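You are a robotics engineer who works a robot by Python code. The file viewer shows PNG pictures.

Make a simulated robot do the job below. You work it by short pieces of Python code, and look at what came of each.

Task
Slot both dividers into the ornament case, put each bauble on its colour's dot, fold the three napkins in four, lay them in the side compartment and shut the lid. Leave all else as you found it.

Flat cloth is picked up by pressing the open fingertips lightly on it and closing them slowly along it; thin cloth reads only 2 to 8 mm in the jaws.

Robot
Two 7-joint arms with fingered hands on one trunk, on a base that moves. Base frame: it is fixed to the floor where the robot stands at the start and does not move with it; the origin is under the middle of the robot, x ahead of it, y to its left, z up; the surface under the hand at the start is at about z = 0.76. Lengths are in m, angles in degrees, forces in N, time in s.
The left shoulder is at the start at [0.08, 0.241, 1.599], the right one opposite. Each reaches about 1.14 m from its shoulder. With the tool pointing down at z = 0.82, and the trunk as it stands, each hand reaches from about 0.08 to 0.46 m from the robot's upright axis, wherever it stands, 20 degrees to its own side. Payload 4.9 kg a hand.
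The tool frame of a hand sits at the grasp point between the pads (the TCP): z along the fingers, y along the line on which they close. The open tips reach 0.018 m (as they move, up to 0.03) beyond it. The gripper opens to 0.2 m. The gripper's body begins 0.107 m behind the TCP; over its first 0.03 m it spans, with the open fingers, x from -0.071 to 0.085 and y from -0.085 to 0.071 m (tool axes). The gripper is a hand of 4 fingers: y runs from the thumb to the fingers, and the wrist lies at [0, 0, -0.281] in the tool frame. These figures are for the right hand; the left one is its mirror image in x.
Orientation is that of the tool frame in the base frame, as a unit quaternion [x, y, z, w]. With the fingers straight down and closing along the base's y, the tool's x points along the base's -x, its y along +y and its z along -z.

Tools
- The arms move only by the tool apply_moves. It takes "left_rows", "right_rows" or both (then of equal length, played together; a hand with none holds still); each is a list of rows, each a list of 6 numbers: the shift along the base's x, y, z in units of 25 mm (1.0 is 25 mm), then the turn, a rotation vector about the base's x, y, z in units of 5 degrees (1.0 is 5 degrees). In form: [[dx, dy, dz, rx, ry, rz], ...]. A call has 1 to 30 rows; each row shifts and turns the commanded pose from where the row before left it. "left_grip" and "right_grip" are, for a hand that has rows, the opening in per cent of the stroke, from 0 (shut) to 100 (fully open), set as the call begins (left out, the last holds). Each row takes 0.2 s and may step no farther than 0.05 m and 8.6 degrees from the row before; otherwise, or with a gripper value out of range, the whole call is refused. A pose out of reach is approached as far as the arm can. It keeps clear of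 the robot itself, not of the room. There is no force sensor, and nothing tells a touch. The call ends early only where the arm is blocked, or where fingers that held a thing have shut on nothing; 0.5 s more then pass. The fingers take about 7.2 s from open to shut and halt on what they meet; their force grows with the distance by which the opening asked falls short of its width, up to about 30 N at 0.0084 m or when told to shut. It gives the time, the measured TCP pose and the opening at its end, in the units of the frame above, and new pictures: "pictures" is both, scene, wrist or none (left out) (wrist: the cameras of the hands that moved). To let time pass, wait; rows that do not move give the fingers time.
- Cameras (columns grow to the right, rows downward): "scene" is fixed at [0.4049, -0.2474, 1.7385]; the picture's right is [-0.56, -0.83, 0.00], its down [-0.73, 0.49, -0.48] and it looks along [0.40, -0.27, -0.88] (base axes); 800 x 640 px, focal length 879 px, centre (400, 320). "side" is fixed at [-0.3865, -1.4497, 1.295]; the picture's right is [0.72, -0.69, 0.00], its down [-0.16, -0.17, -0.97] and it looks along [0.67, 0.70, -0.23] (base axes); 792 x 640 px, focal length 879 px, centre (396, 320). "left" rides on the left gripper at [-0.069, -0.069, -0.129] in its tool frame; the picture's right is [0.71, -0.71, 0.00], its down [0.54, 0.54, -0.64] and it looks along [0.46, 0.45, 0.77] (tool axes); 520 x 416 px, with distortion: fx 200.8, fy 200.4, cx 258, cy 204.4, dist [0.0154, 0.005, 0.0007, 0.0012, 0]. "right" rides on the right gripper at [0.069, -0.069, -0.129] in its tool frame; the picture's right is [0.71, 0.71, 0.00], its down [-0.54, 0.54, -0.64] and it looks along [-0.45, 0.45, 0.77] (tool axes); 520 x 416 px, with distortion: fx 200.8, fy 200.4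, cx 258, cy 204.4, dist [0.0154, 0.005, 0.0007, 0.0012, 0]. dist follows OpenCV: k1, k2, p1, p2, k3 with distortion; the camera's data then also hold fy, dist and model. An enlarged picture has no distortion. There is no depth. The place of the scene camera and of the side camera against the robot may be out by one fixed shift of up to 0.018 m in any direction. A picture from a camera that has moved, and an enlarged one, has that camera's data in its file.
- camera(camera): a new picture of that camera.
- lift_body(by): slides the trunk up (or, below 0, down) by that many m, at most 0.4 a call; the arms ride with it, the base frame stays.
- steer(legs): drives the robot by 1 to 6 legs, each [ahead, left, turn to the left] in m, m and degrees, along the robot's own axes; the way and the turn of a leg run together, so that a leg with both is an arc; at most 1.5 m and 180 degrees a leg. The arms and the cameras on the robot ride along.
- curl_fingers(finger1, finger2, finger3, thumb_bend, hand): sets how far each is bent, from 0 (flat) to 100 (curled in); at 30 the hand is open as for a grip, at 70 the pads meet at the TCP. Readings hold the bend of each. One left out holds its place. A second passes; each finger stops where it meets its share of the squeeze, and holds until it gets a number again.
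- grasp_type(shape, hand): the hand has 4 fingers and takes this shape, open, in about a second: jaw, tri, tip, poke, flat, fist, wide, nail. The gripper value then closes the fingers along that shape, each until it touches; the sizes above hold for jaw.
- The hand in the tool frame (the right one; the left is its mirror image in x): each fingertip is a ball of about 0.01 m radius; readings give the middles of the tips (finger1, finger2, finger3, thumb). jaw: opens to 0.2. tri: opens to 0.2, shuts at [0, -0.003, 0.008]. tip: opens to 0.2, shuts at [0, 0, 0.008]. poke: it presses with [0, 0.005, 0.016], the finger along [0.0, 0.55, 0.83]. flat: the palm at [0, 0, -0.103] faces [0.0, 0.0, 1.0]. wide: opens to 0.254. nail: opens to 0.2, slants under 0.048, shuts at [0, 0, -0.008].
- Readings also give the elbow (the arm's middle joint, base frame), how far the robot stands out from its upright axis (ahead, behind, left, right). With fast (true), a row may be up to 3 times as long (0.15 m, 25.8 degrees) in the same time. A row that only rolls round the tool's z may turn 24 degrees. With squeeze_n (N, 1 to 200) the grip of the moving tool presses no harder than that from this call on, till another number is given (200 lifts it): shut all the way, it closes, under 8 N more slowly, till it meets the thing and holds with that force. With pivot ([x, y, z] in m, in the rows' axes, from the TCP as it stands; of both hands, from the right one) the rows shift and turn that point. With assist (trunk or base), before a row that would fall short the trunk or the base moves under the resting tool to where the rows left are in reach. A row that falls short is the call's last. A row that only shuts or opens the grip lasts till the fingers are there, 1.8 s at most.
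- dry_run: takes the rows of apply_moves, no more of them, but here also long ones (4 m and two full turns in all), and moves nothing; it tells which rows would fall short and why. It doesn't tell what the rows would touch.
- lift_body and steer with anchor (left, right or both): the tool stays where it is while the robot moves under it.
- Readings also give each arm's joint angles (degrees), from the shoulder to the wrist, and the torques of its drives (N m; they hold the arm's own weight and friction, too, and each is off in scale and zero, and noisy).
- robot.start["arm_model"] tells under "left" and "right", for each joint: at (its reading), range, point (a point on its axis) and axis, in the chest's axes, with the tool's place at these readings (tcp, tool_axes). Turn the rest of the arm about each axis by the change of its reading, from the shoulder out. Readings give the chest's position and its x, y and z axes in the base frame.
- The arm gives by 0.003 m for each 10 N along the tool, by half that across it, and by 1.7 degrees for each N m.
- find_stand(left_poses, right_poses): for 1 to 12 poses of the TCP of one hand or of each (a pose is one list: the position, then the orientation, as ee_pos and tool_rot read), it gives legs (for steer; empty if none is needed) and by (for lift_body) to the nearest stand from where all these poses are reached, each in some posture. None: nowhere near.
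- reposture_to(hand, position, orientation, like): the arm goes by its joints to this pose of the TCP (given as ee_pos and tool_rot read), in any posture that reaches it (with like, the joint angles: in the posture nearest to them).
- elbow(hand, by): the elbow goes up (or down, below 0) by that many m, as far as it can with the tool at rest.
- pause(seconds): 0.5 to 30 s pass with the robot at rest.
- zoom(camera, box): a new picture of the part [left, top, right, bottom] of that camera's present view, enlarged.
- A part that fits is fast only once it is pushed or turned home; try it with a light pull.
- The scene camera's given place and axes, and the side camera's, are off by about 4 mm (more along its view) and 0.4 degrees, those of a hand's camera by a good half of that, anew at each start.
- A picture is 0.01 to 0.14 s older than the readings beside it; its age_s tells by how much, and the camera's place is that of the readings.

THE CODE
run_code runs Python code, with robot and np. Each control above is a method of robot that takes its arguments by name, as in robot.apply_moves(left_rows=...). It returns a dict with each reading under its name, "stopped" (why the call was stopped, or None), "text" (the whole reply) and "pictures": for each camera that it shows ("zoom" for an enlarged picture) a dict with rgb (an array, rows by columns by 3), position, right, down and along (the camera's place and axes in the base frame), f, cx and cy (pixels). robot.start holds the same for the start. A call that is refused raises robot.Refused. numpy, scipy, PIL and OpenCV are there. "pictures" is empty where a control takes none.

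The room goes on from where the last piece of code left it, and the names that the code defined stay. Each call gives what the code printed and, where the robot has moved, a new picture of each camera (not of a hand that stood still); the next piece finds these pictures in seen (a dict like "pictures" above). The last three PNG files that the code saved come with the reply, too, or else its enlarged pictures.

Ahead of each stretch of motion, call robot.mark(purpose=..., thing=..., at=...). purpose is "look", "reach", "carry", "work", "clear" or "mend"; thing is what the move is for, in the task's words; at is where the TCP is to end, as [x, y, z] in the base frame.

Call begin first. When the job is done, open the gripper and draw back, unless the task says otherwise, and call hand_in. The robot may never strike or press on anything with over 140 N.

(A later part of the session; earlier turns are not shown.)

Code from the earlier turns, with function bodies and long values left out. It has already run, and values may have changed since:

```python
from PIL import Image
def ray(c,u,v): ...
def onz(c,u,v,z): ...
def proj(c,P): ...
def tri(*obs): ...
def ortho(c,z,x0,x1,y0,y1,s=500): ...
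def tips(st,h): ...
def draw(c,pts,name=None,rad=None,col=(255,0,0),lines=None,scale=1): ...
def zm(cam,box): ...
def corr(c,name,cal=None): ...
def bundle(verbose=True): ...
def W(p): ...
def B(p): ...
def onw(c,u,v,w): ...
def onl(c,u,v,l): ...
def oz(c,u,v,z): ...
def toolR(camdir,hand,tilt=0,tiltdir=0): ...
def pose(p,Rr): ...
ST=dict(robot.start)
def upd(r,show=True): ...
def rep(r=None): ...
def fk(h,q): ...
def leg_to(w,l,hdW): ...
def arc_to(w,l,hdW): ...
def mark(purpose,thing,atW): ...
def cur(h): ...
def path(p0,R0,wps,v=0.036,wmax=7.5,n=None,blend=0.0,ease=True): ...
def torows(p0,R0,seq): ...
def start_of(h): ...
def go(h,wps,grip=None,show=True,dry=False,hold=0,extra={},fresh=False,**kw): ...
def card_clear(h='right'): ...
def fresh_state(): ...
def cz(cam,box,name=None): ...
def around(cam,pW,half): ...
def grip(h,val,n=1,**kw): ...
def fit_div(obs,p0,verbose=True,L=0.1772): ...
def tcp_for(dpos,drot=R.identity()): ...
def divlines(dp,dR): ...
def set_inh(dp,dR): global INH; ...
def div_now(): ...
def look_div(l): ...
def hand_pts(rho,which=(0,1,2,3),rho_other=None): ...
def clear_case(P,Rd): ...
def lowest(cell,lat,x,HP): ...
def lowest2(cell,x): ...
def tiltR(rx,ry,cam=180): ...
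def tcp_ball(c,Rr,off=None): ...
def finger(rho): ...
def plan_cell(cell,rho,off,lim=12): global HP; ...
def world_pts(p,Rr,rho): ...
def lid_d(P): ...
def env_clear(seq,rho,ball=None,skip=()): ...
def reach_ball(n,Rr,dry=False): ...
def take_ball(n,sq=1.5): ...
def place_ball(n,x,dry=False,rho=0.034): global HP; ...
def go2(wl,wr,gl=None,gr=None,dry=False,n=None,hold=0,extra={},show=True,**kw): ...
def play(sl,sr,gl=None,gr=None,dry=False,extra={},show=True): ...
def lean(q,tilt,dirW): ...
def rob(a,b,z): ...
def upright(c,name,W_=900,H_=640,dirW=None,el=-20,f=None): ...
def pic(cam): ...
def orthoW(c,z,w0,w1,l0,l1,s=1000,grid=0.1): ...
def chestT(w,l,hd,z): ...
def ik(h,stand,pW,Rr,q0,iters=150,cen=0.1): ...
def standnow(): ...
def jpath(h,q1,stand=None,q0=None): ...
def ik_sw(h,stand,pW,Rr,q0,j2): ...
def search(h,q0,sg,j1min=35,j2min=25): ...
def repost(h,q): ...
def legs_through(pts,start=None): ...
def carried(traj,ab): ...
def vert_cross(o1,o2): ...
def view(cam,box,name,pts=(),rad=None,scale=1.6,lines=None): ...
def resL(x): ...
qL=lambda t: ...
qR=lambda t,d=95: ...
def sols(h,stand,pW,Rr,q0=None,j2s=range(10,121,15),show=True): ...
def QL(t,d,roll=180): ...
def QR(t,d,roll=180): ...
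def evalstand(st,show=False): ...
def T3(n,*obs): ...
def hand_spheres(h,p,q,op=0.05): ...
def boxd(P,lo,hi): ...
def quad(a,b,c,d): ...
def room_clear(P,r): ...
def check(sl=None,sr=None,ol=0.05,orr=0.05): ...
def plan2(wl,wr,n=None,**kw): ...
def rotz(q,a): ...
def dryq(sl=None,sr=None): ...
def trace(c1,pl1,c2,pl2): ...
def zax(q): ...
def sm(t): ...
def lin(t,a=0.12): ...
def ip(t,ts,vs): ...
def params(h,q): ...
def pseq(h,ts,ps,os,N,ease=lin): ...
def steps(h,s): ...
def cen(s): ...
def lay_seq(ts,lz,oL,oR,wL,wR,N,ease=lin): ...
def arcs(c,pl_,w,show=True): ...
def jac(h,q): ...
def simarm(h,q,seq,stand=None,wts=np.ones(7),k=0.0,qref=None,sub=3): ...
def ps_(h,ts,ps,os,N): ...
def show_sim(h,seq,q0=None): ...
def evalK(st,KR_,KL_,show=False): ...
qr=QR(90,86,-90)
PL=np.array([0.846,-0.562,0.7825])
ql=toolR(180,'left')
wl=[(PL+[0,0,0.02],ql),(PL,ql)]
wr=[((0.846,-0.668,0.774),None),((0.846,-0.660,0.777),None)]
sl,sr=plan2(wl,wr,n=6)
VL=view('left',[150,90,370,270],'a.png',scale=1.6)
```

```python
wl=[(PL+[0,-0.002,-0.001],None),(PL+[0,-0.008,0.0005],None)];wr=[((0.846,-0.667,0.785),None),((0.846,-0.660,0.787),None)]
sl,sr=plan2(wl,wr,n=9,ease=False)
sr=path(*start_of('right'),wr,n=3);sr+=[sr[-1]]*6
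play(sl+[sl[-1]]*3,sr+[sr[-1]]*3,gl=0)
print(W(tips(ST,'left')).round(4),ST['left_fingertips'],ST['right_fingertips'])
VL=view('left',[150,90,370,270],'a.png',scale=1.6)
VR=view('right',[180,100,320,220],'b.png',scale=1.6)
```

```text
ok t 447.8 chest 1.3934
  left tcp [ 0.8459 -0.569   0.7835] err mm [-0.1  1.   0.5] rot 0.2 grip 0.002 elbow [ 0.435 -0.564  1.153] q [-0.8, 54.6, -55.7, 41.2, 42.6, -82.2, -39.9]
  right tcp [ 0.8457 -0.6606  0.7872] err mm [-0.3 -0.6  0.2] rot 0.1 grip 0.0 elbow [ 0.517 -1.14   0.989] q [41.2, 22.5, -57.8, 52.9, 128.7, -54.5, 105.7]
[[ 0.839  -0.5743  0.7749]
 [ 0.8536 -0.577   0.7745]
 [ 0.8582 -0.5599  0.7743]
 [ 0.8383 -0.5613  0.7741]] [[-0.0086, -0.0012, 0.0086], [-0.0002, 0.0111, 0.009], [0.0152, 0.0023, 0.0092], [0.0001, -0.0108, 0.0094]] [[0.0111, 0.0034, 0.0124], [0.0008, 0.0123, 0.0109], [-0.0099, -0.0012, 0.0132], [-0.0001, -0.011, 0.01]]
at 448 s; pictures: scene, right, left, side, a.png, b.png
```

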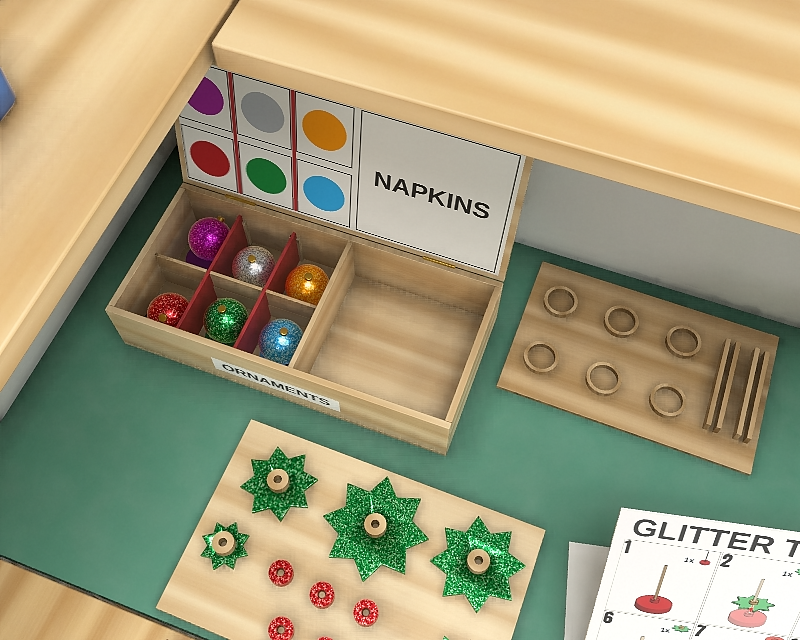

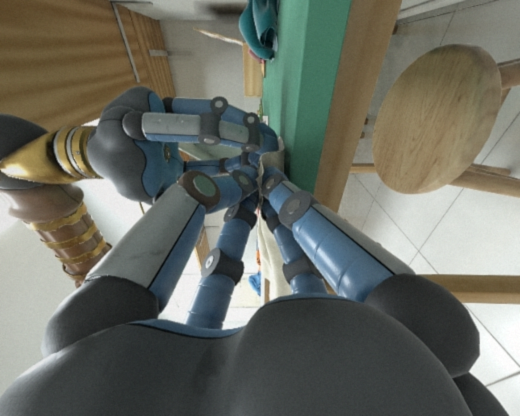

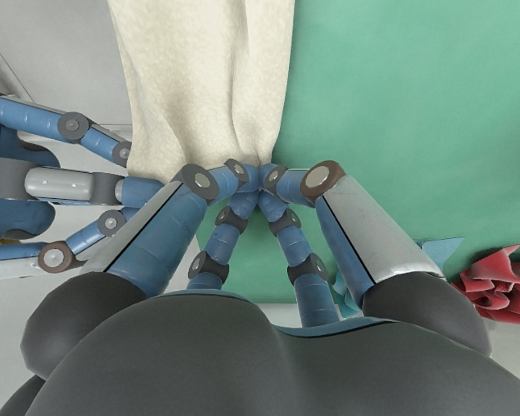

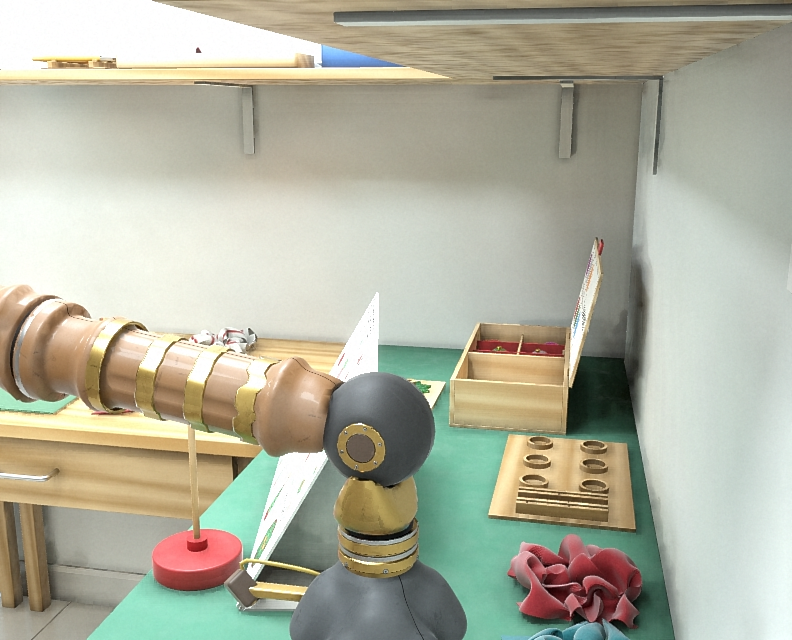

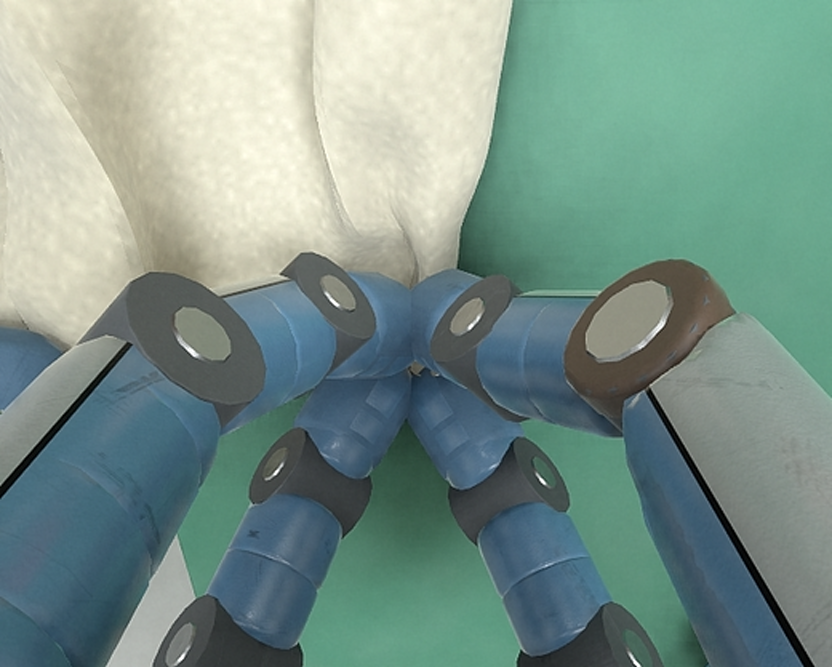

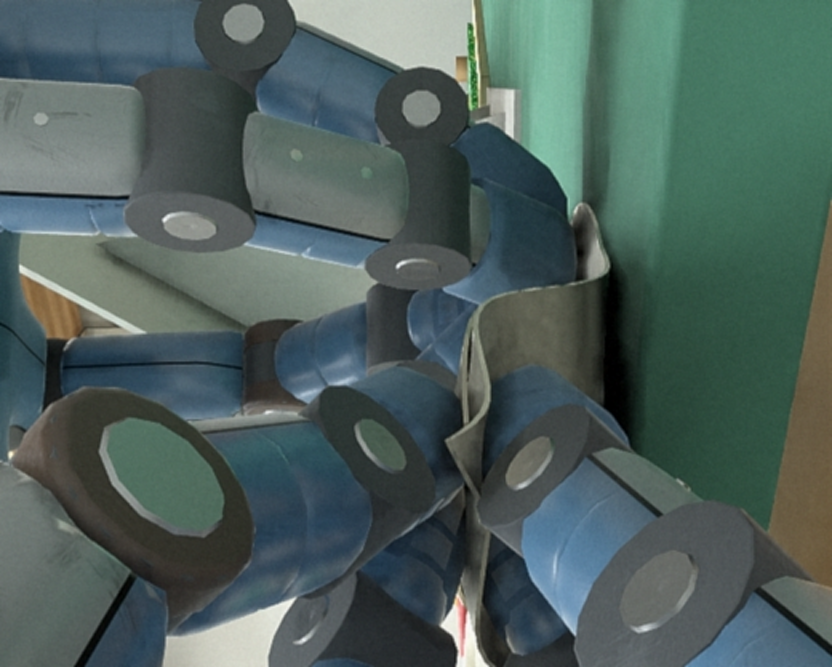

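```python
pl,ql=start_of('left');pr,qr=start_of('right')
N=26;ts=[0,0.16,0.33,0.52,0.7,0.87,1]
wz=[(0.836,0.812),(0.802,0.840),(0.745,0.852),(0.685,0.842),(0.638,0.815),(0.614,0.794)]
sl=pseq('left',ts,[pl]+[(w,-0.566,z+0.004) for w,z in wz],[(0.01,0,180)]+[(t,0,180) for t in(1,3,6,8,10,10)],N,ease=lambda t:lin(t,0.08))
sr=pseq('right',ts,[pr]+[(w,-0.662,z+dz) for (w,z),dz in zip(wz,(0,0,0,0,0,0))],[(90,86,-90)]+[(90-25*t,86+4*t,-90+165*t) for t in ts[1:]],N,ease=lambda t:lin(t,0.08))
print(steps('left',sl),steps('right',sr));check(sl,sr,0,0);show_sim('left',sl);show_sim('right',sr)
if dryq(sl,sr):
    mark('work','cream napkin',sr[-1][0])
    play(sl[:9],sr[:9])
    print(ST['left_fingertips'],ST['right_fingertips'])
    VL=view('left',[90,0,390,240],'a.png',scale=1.6)
    VR=view('right',[150,80,370,300],'b.png',scale=1.6)
```

```text
(np.float64(0.015), np.float64(0.7)) (np.float64(0.015), np.float64(7.0))
clear: {'Ltable': (0.006, 0), 'Rtable': (0.012, 0), 'LR': (0.039, 0)}
left end [ 49.  21. -76. 104.  21. -98. -41.] elbow [ 0.16 -0.55  0.98] min margin [ 58.  69.  71.  36. 121.  15. 131.] J2 range 21.0 55.0
right end [ 56. -20. -46. 102.  50. -73. -24.] elbow [ 0.23 -1.05  0.96] min margin [33. 46. 77. 45. 34. 40. 69.] J2 range -20.0 23.0
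26 every row is in reach
ok t 450.2 chest 1.3932
  left tcp [ 0.8011 -0.5653  0.8441] err mm [-0.2  0.7 -0.2] rot 0.3 grip 0.0015 elbow [ 0.371 -0.507  1.114] q [12.6, 48.7, -59.7, 68.5, 39.7, -93.2, -32.7]
  right tcp [ 0.8013 -0.6625  0.8404] err mm [-0.1 -0.5  0.1] rot 0.4 grip 0.0 elbow [ 0.444 -1.164  0.962] q [60.3, 13.4, -67.1, 79.1, 96.5, -52.9, 79.2]
[[-0.0086, -0.0012, 0.0086], [0.0022, 0.0101, 0.0091], [0.0135, 0.0031, 0.0094], [-0.0006, -0.0104, 0.008]] [[0.0111, 0.0034, 0.0124], [0.0008, 0.0123, 0.0109], [-0.0099, -0.0012, 0.0132], [-0.0001, -0.011, 0.01]]
at 450 s; pictures: scene, right, left, side, a.png, b.png
```

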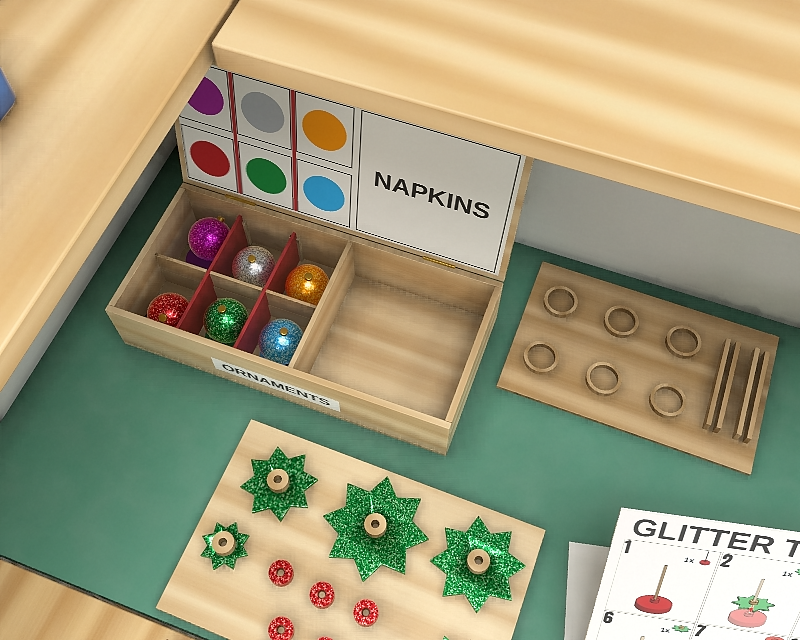

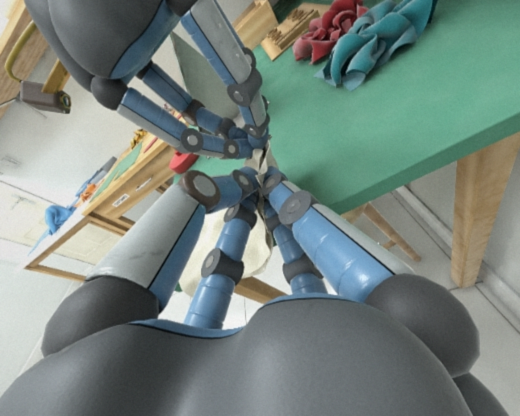

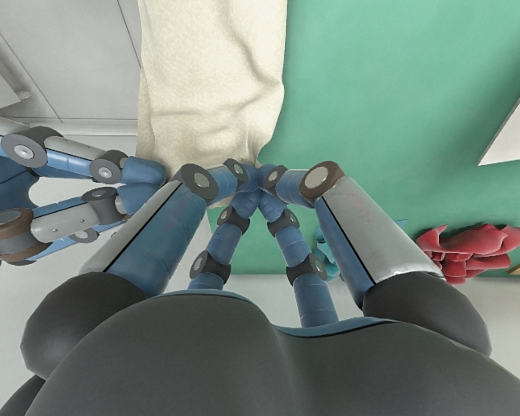

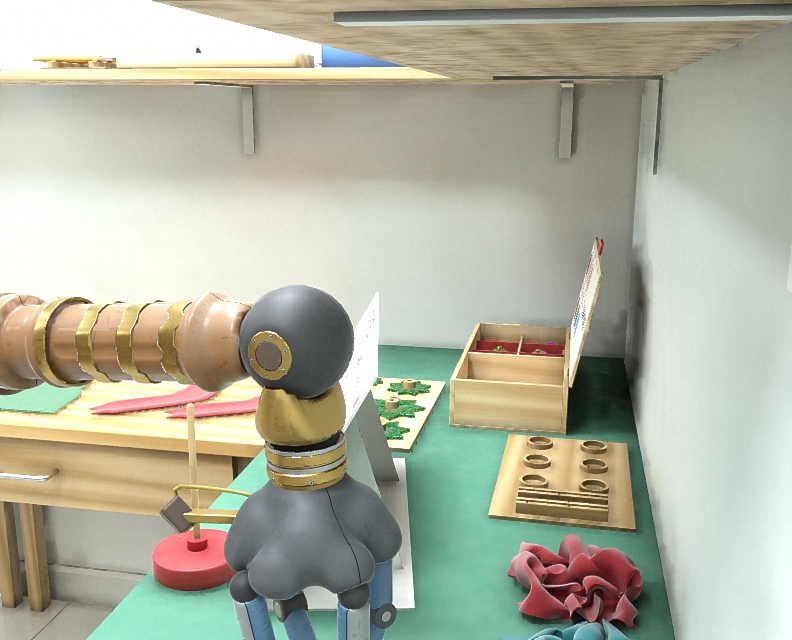

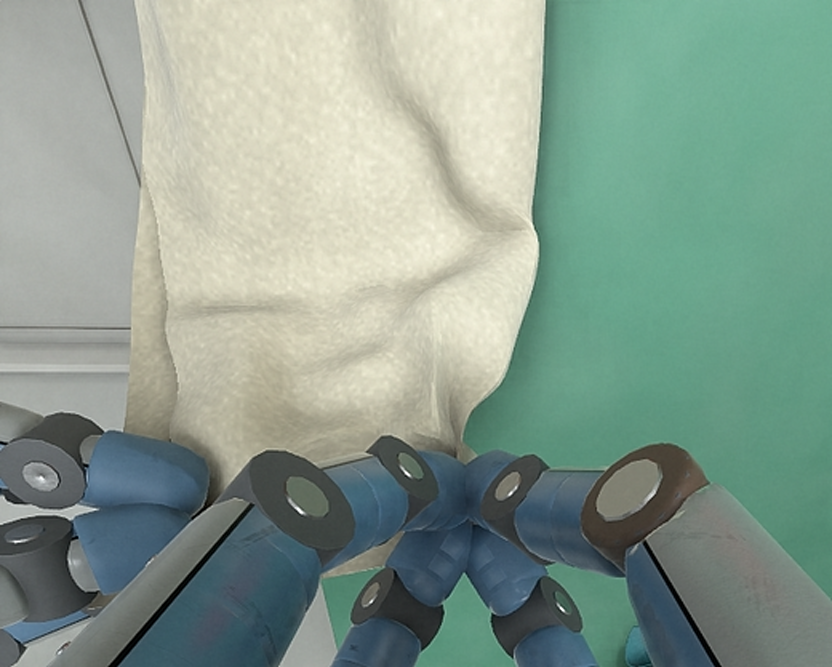

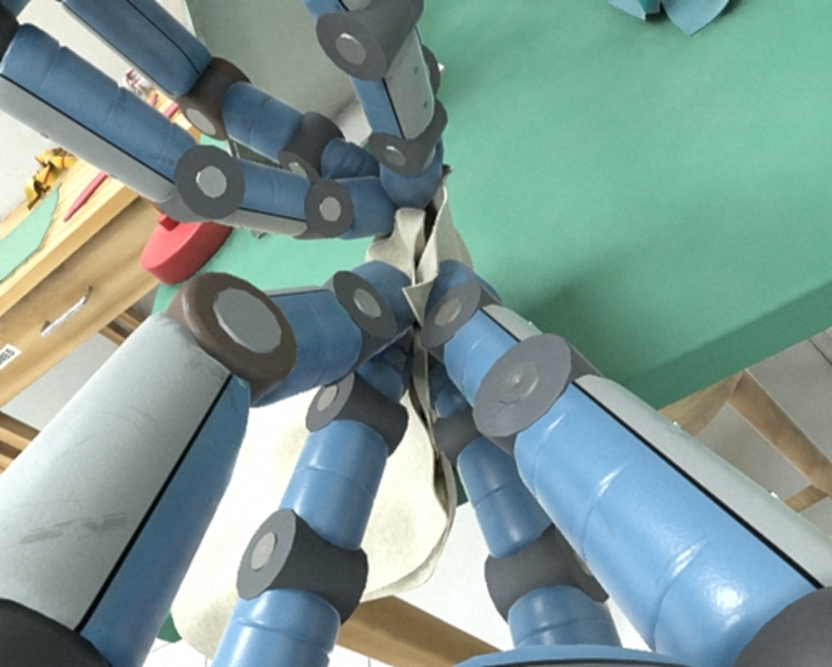

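```python
play(sl[9:],sr[9:])
print(ST['left_fingertips'],ST['right_fingertips'])
VL=view('left',[110,60,410,330],'a.png',scale=1.7)
VR=view('right',[110,40,410,300],'b.png',scale=1.7)
```

```text
ok t 454.8 chest 1.3928
  left tcp [ 0.6142 -0.5655  0.798 ] err mm [0.2 0.5 0. ] rot 0.2 grip 0.0015 elbow [ 0.159 -0.54   0.985] q [50.7, 23.3, -79.2, 104.9, 23.1, -97.8, -39.0]
  right tcp [ 0.6141 -0.6634  0.794 ] err mm [ 0.1 -1.4  0. ] rot 0.3 grip 0.0 elbow [ 0.222 -1.052  0.963] q [55.8, -20.1, -45.4, 103.2, 50.2, -73.8, -23.5]
[[-0.0097, -0.0015, 0.0082], [0.0019, 0.0104, 0.009], [0.0135, 0.0031, 0.0094], [-0.0006, -0.0104, 0.008]] [[0.0111, 0.0034, 0.0124], [0.0008, 0.0123, 0.0109], [-0.0099, -0.0012, 0.0132], [-0.0001, -0.011, 0.01]]
at 455 s; pictures: scene, right, left, side, a.png, b.png
```

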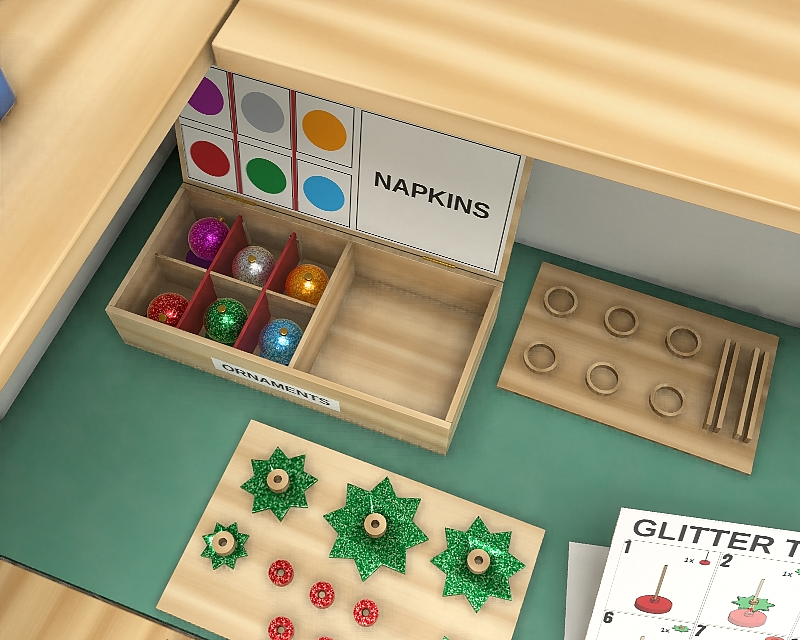

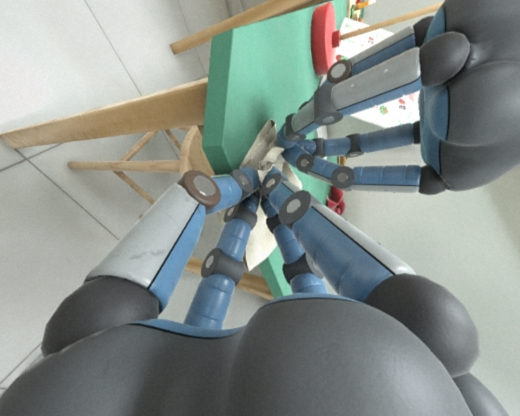

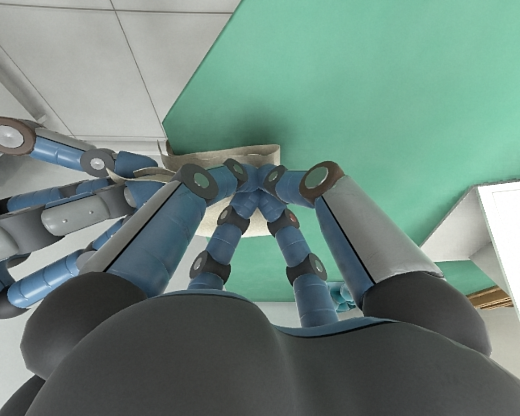

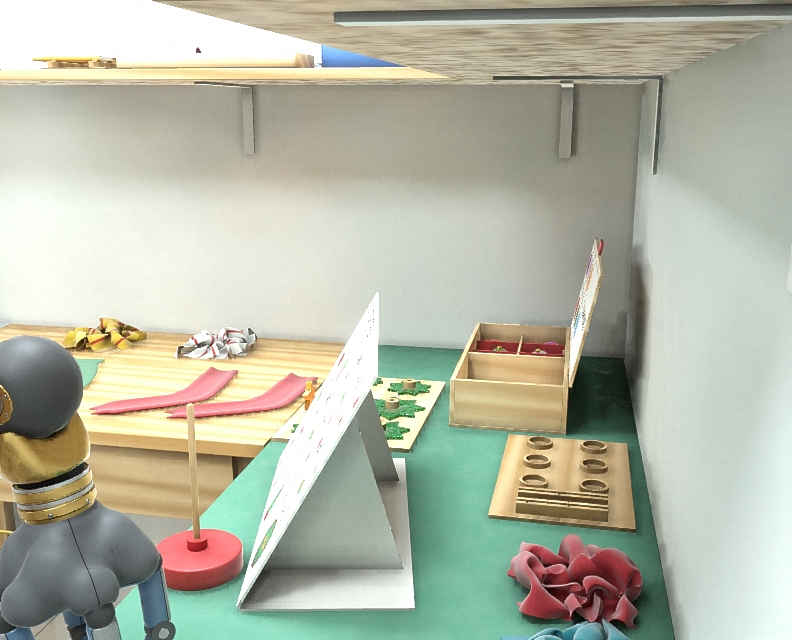

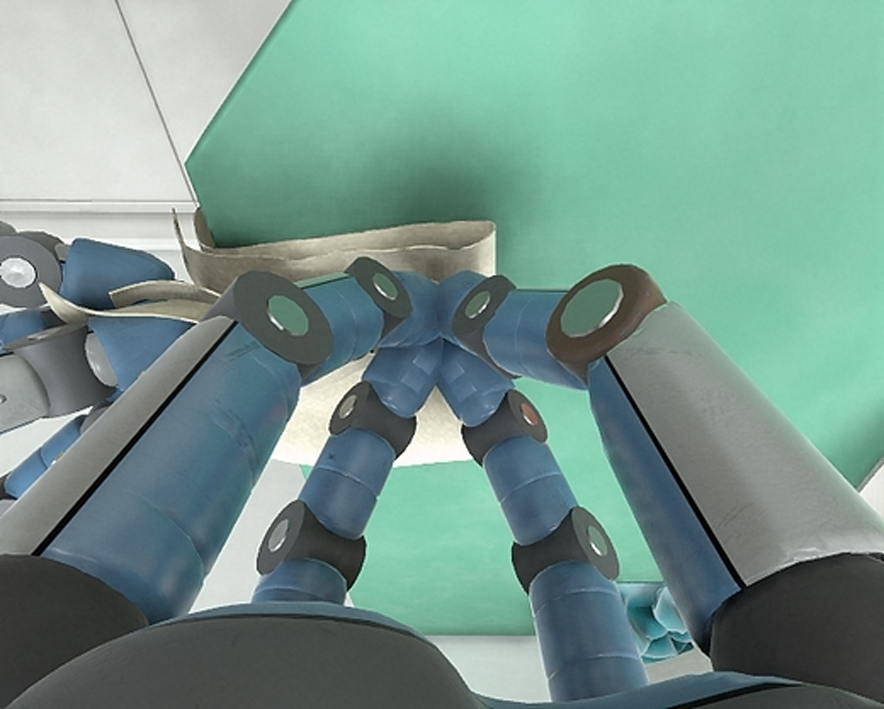

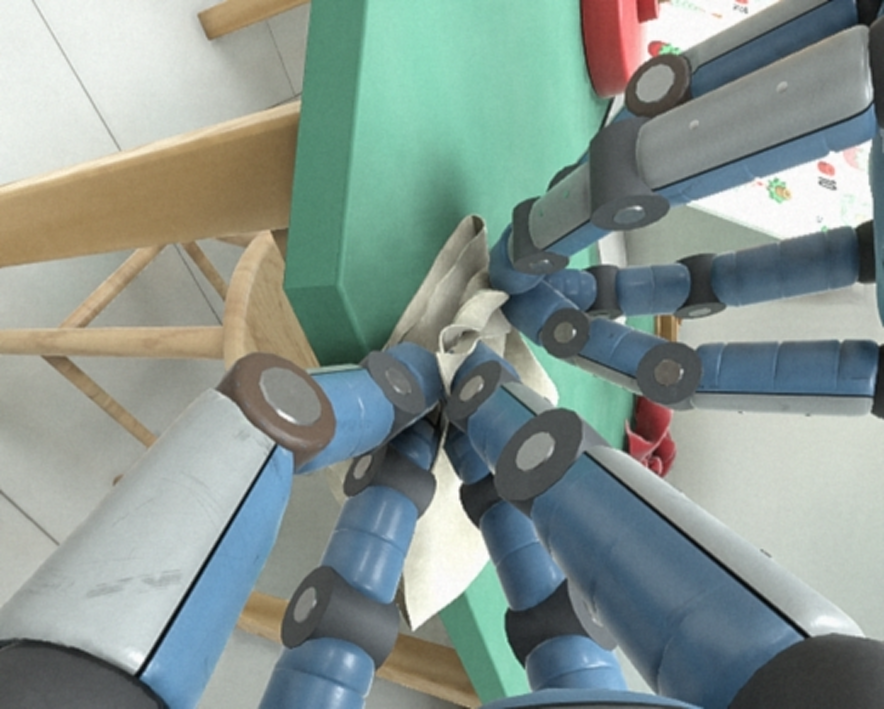

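```python
print('lower front',[oz(VL,u,v,0.763).round(3) for u,v in[(495,222),(380,229),(215,247)]])
print('fold2',[[oz(VL,u,v,z).round(3) for u,v in[(470,461),(395,466),(300,463),(270,459)]] for z in(0.775,0.785)])
T3('held corner',(VL,42,286),(VR,436,352))
T3('fold2 open end',(VL,270,459),(VR,412,628))
print([oz(VR,u,v,0.775).round(3) for u,v in[(556,400),(490,560),(412,628)]])
VL2=view('left',[95,130,215,226],'a.png',scale=1.6)
VR2=view('right',[225,110,315,182],'b.png',scale=1.6)
```

```text
lower front [array([ 0.594, -0.548,  0.763]), array([ 0.597, -0.585,  0.763]), array([ 0.604, -0.64 ,  0.763])]
fold2 [[array([ 0.718, -0.551,  0.775]), array([ 0.724, -0.587,  0.775]), array([ 0.722, -0.633,  0.775]), array([ 0.718, -0.647,  0.775])], [array([ 0.702, -0.552,  0.785]), array([ 0.706, -0.585,  0.785]), array([ 0.705, -0.628,  0.785]), array([ 0.701, -0.641,  0.785])]]
held corner [ 0.587  -0.6669  0.8038] [0.6 0.6] d from L 0.105 R 0.029
fold2 open end [ 0.758  -0.6629  0.7432] [6.8 6.8] d from L 0.182 R 0.153
[array([ 0.721, -0.516,  0.775]), array([ 0.726, -0.633,  0.775]), array([ 0.689, -0.692,  0.775])]
at 455 s; pictures: a.png, b.png
```

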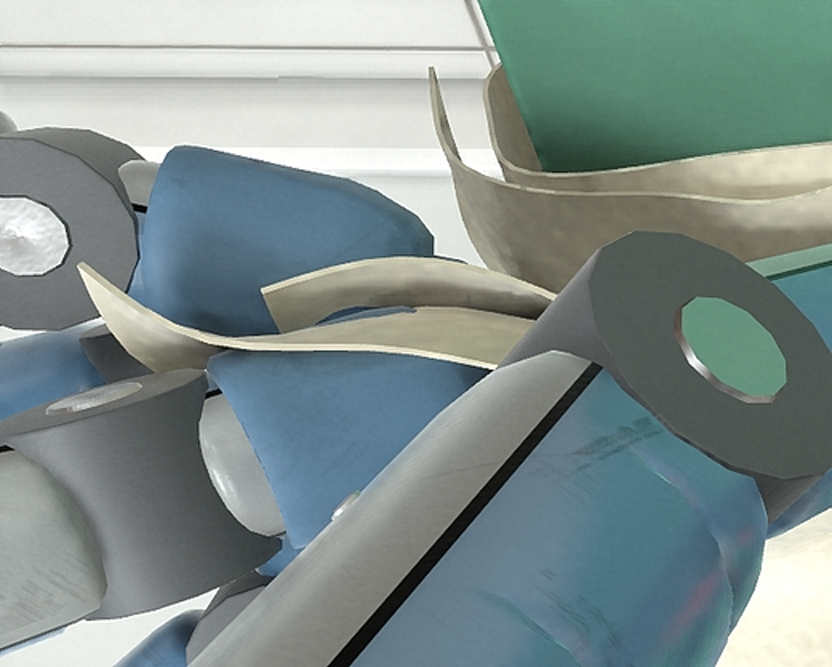

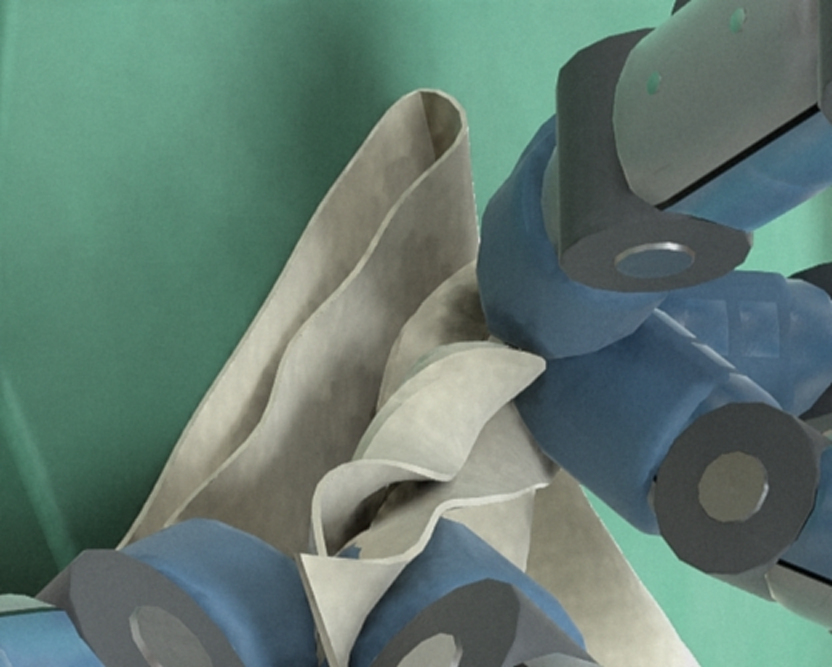

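```python
pl,ql=start_of('left');pr,qr=start_of('right');ol=params('left',ql);orr=params('right',qr)
mark('clear','cream napkin',(0.58,-0.55,0.89))
go2([(pl+[-0.004,0.008,-0.004],None)],[(pr+[0.002,-0.006,-0.005],None)],n=3,show=False)
pl,ql=start_of('left');pr,qr=start_of('right')
go2([(pl+[-0.002,0.002,0.001],None)],[(pr+[0,-0.004,0],None)],n=3,hold=2,gl=18,gr=14,show=False)
pl,ql=start_of('left');pr,qr=start_of('right')
N=11
sl=pseq('left',[0,0.35,1],[pl,pl+[-0.006,0.002,0.03],(0.585,-0.55,0.895)],[ol,ol,(22,0,180)],N)
sr=pseq('right',[0,0.35,1],[pr,pr+[0.003,-0.035,0.004],(0.662,-0.712,0.751)],[orr,orr,(90,88,90)],N)
print(steps('left',sl),steps('right',sr));check(sl,sr,0.04,0.08);show_sim('left',sl);show_sim('right',sr)
if dryq(sl,sr):
    play(sl,sr,gr=47)
    VL=view('left',[110,60,410,330],'a.png',scale=1.7)
    VR=view('right',[130,80,390,320],'b.png',scale=1.7)
```

```text
(np.float64(0.012), np.float64(2.8)) (np.float64(0.014), np.float64(6.9))
clear: {'Ltable': (0.016, 0), 'Rtable': (0.029, 0), 'LR': (0.039, 0)}
left end [  68.   18.  -85.  122.   21. -100.  -45.] elbow [ 0.11 -0.57  0.97] min margin [ 39.  84.  62.  25. 140.  12. 127.] J2 range 18.0 24.0
right end [ 62. -10. -44.  74.  89. -75. -68.] elbow [ 0.3  -1.09  0.95] min margin [ 45.  45. 103.  43.  75.  36. 104.] J2 range -21.0 -10.0
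11 every row is in reach
ok t 460.5 chest 1.3928
  left tcp [ 0.5858 -0.5493  0.8947] err mm [ 0.8  0.7 -0.3] rot 0.3 grip 0.0352 elbow [ 0.109 -0.568  0.969] q [68.2, 18.1, -85.6, 122.7, 21.3, -100.4, -45.3]
  right tcp [ 0.6629 -0.7135  0.7512] err mm [ 0.9 -1.5  0.2] rot 0.1 grip 0.0938 elbow [ 0.297 -1.085  0.947] q [61.5, -10.0, -43.2, 74.9, 88.6, -75.9, -68.1]
at 461 s; pictures: scene, right, left, side, a.png, b.png
```

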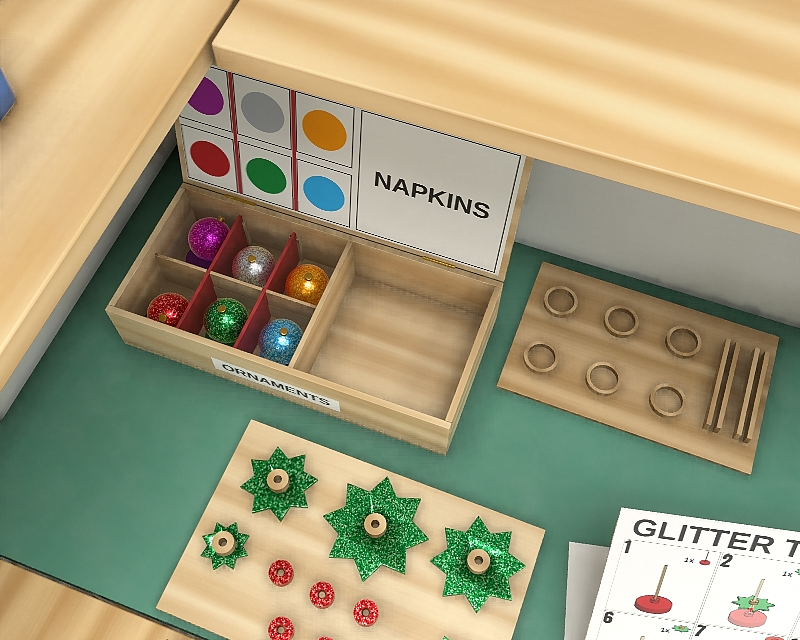

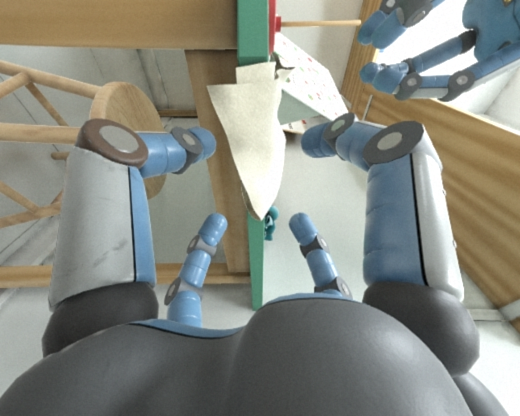

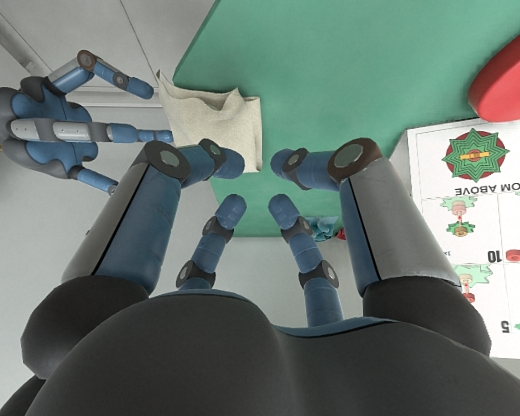

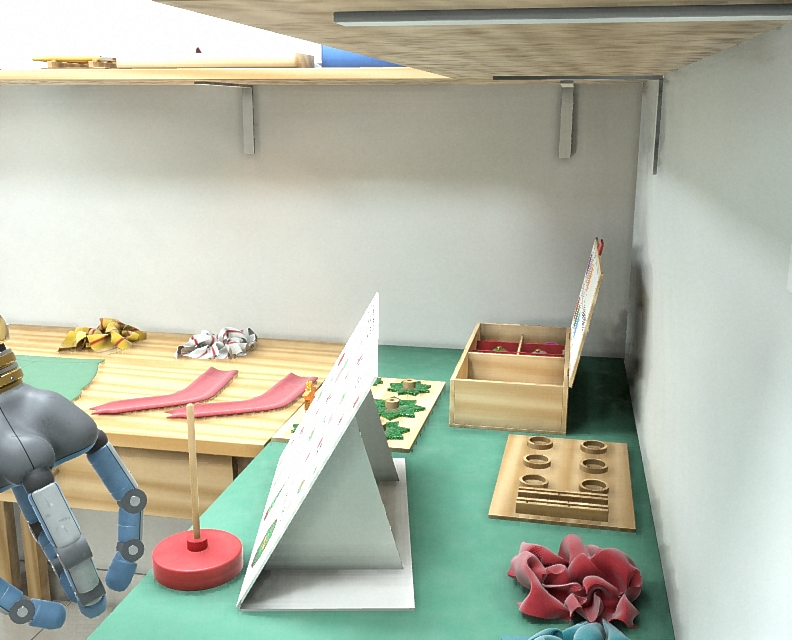

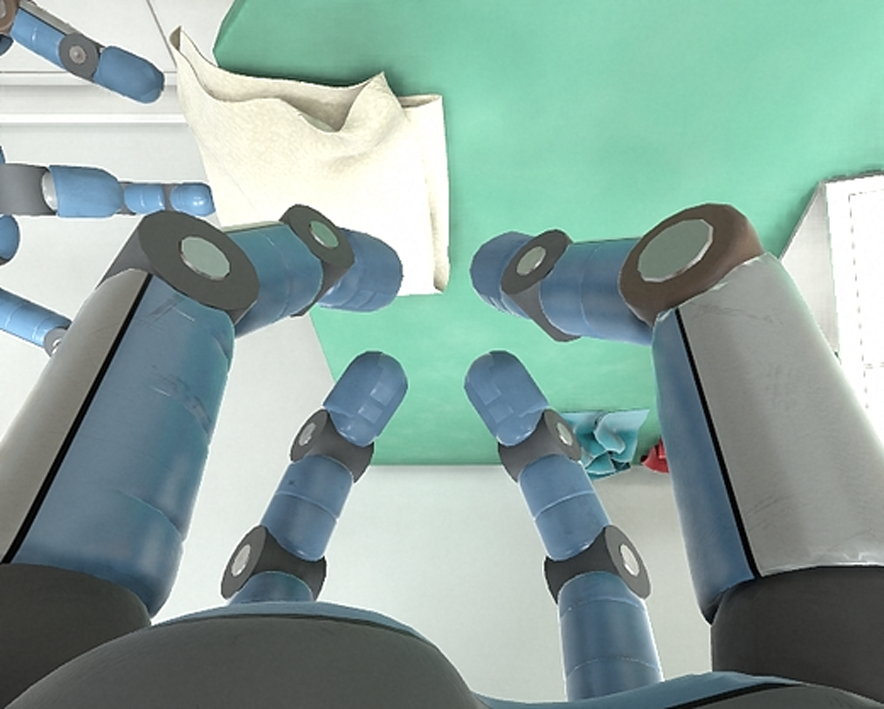

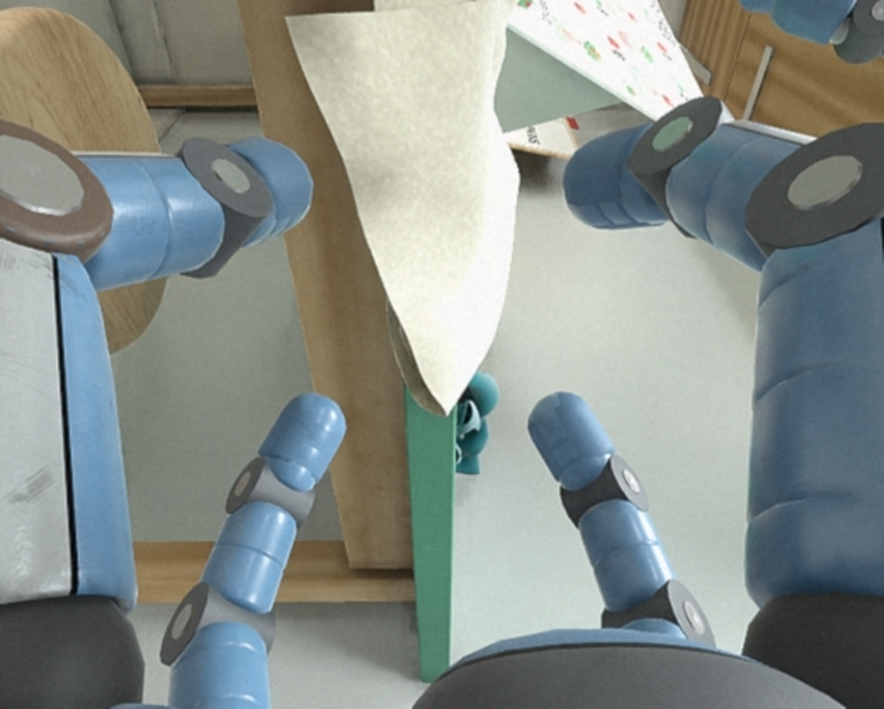

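```python
VL=view('left',[140,55,290,185],'a.png',scale=1.7)
VR=view('right',[190,45,320,235],'b.png',scale=1.9)
Image.fromarray(orthoW(pic('left'),0.768,0.54,0.78,-0.72,-0.5,s=3000,grid=0.05)).save('c.png')
```

```text
at 461 s; pictures: a.png, b.png, c.png
```

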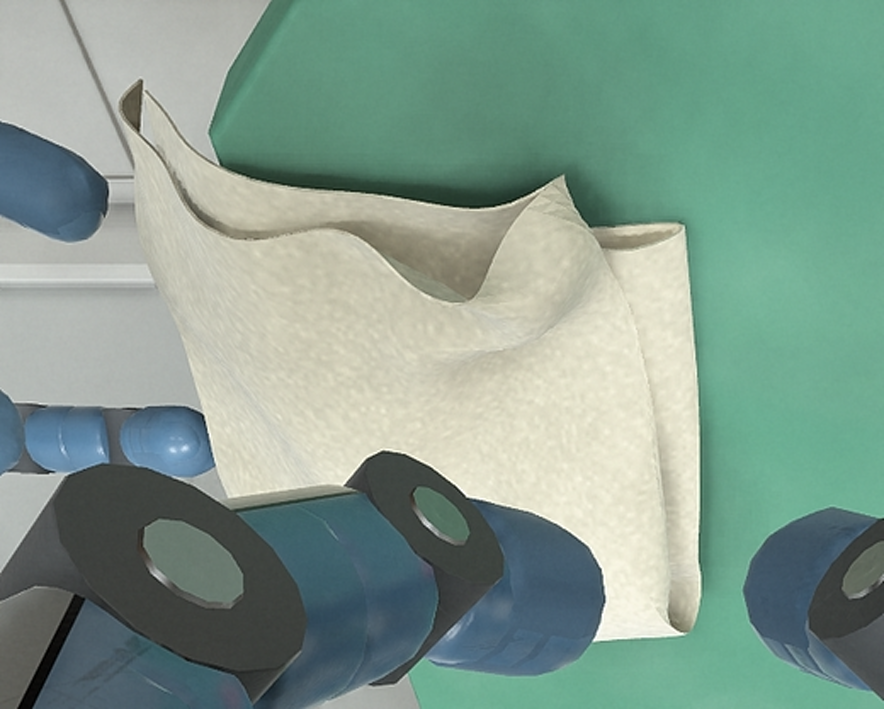

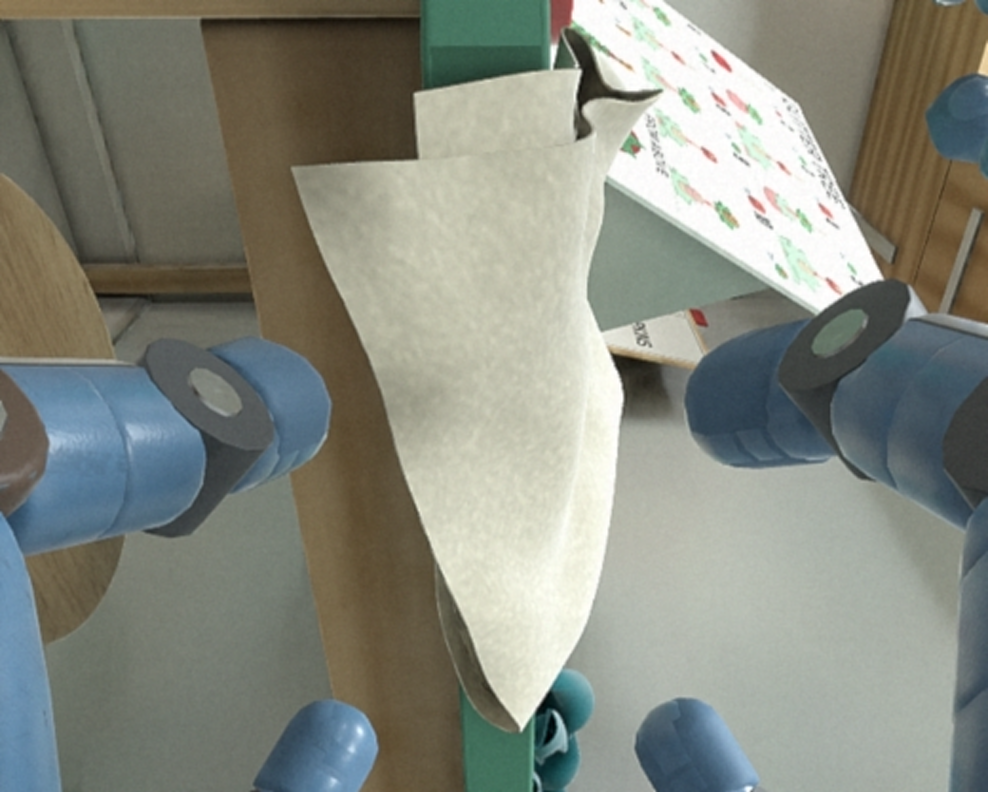

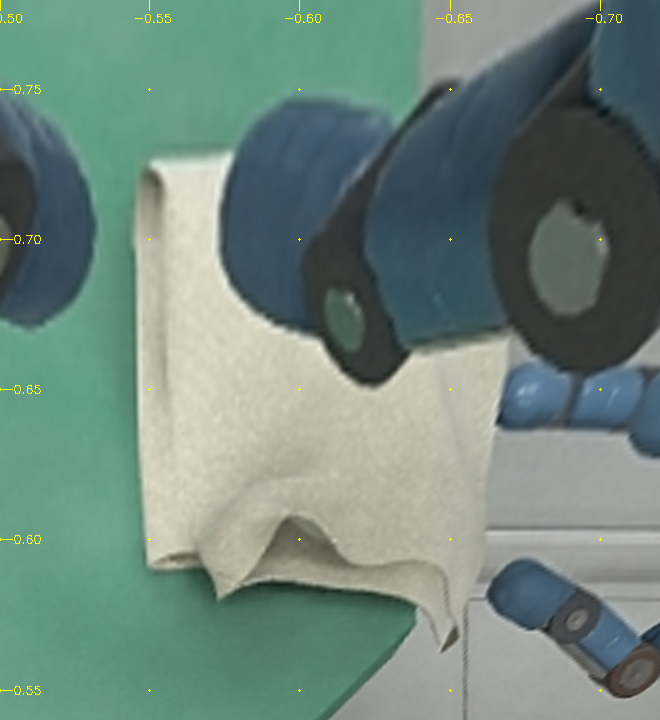

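```python
T3('apex',(VL,470,300),(VR,660,92))
T3('lowloop',(VL,684,226),(VR,568,30))
T3('topcorner',(VL,142,80),(VR,293,168))
print([oz(VL,565,177,z).round(3) for z in(0.768,0.775,0.785)])
print([onl(VR,u,v,-0.66).round(3) for u,v in[(293,168),(370,360),(420,520),(437,570),(450,660),(518,730),(415,95)]])
```

```text
apex [ 0.5935 -0.5908  0.7891] [1.1 1.1] d from L 0.114 R 0.146
lowloop [ 0.5875 -0.5487  0.7702] [1.9 1.9] d from L 0.124 R 0.182
topcorner [ 0.5932 -0.6718  0.7144] [0.9 0.9] d from L 0.218 R 0.089
[array([ 0.581, -0.572,  0.768]), array([ 0.577, -0.571,  0.775]), array([ 0.57 , -0.57 ,  0.785])]
[array([ 0.596, -0.66 ,  0.712]), array([ 0.633, -0.66 ,  0.722]), array([ 0.673, -0.66 ,  0.73 ]), array([ 0.688, -0.66 ,  0.734]), array([ 0.72 , -0.66 ,  0.736]), array([ 0.748, -0.66 ,  0.755]), array([ 0.585, -0.66 ,  0.736])]
at 461 s; pictures: none, as the robot has not moved
```

```python
qr=QR(90,88,90);wp=0.671
mark('reach','cream napkin',(wp,-0.666,0.762))
go('right',[((wp,-0.69,0.749),qr),((wp,-0.652,0.749),qr)],v=0.018,blend=0.5)
VR=view('right',[150,80,370,300],'a.png',scale=1.4)
go('right',[((wp,-0.654,0.7495),None),((wp,-0.662,0.752),None),((wp,-0.665,0.757),None),((wp,-0.666,0.762),None)],n=16,hold=2,grip=0,ease=False)
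print(W(tips(ST,'right')).round(4),ST['right_fingertips'])
VR=view('right',[150,80,370,300],'b.png',scale=1.6)
VL=view('left',[120,45,290,195],'c.png',scale=1.6)
```

```text
ok t 461.9 right tcp [ 0.6717 -0.6538  0.7489] err mm [ 0.7 -1.8 -0.1] rot err [-0.12  0.23  0.11] grip 0.0938 elbow [ 0.334 -1.103  0.945] q [57.9, -3.6, -54.3, 69.9, 98.5, -63.6, -69.9] chest 1.3928
ok t 466.1 right tcp [ 0.6712 -0.668   0.7613] err mm [ 0.2 -2.  -0.7] rot err [-0.12  0.23  0.11] grip 0.012 elbow [ 0.317 -1.095  0.946] q [58.7, -6.4, -50.2, 73.7, 93.6, -67.3, -67.1] chest 1.3928
[[ 0.6634 -0.655   0.7656]
 [ 0.6778 -0.6594  0.7709]
 [ 0.6756 -0.655   0.7515]
 [ 0.6572 -0.6617  0.7476]] [[0.0089, -0.0028, 0.0127], [0.0024, 0.0112, 0.0088], [-0.0097, -0.0041, 0.0132], [0.0003, -0.0197, 0.0059]]
at 466 s; pictures: scene, right, side, a.png, b.png, c.png
```

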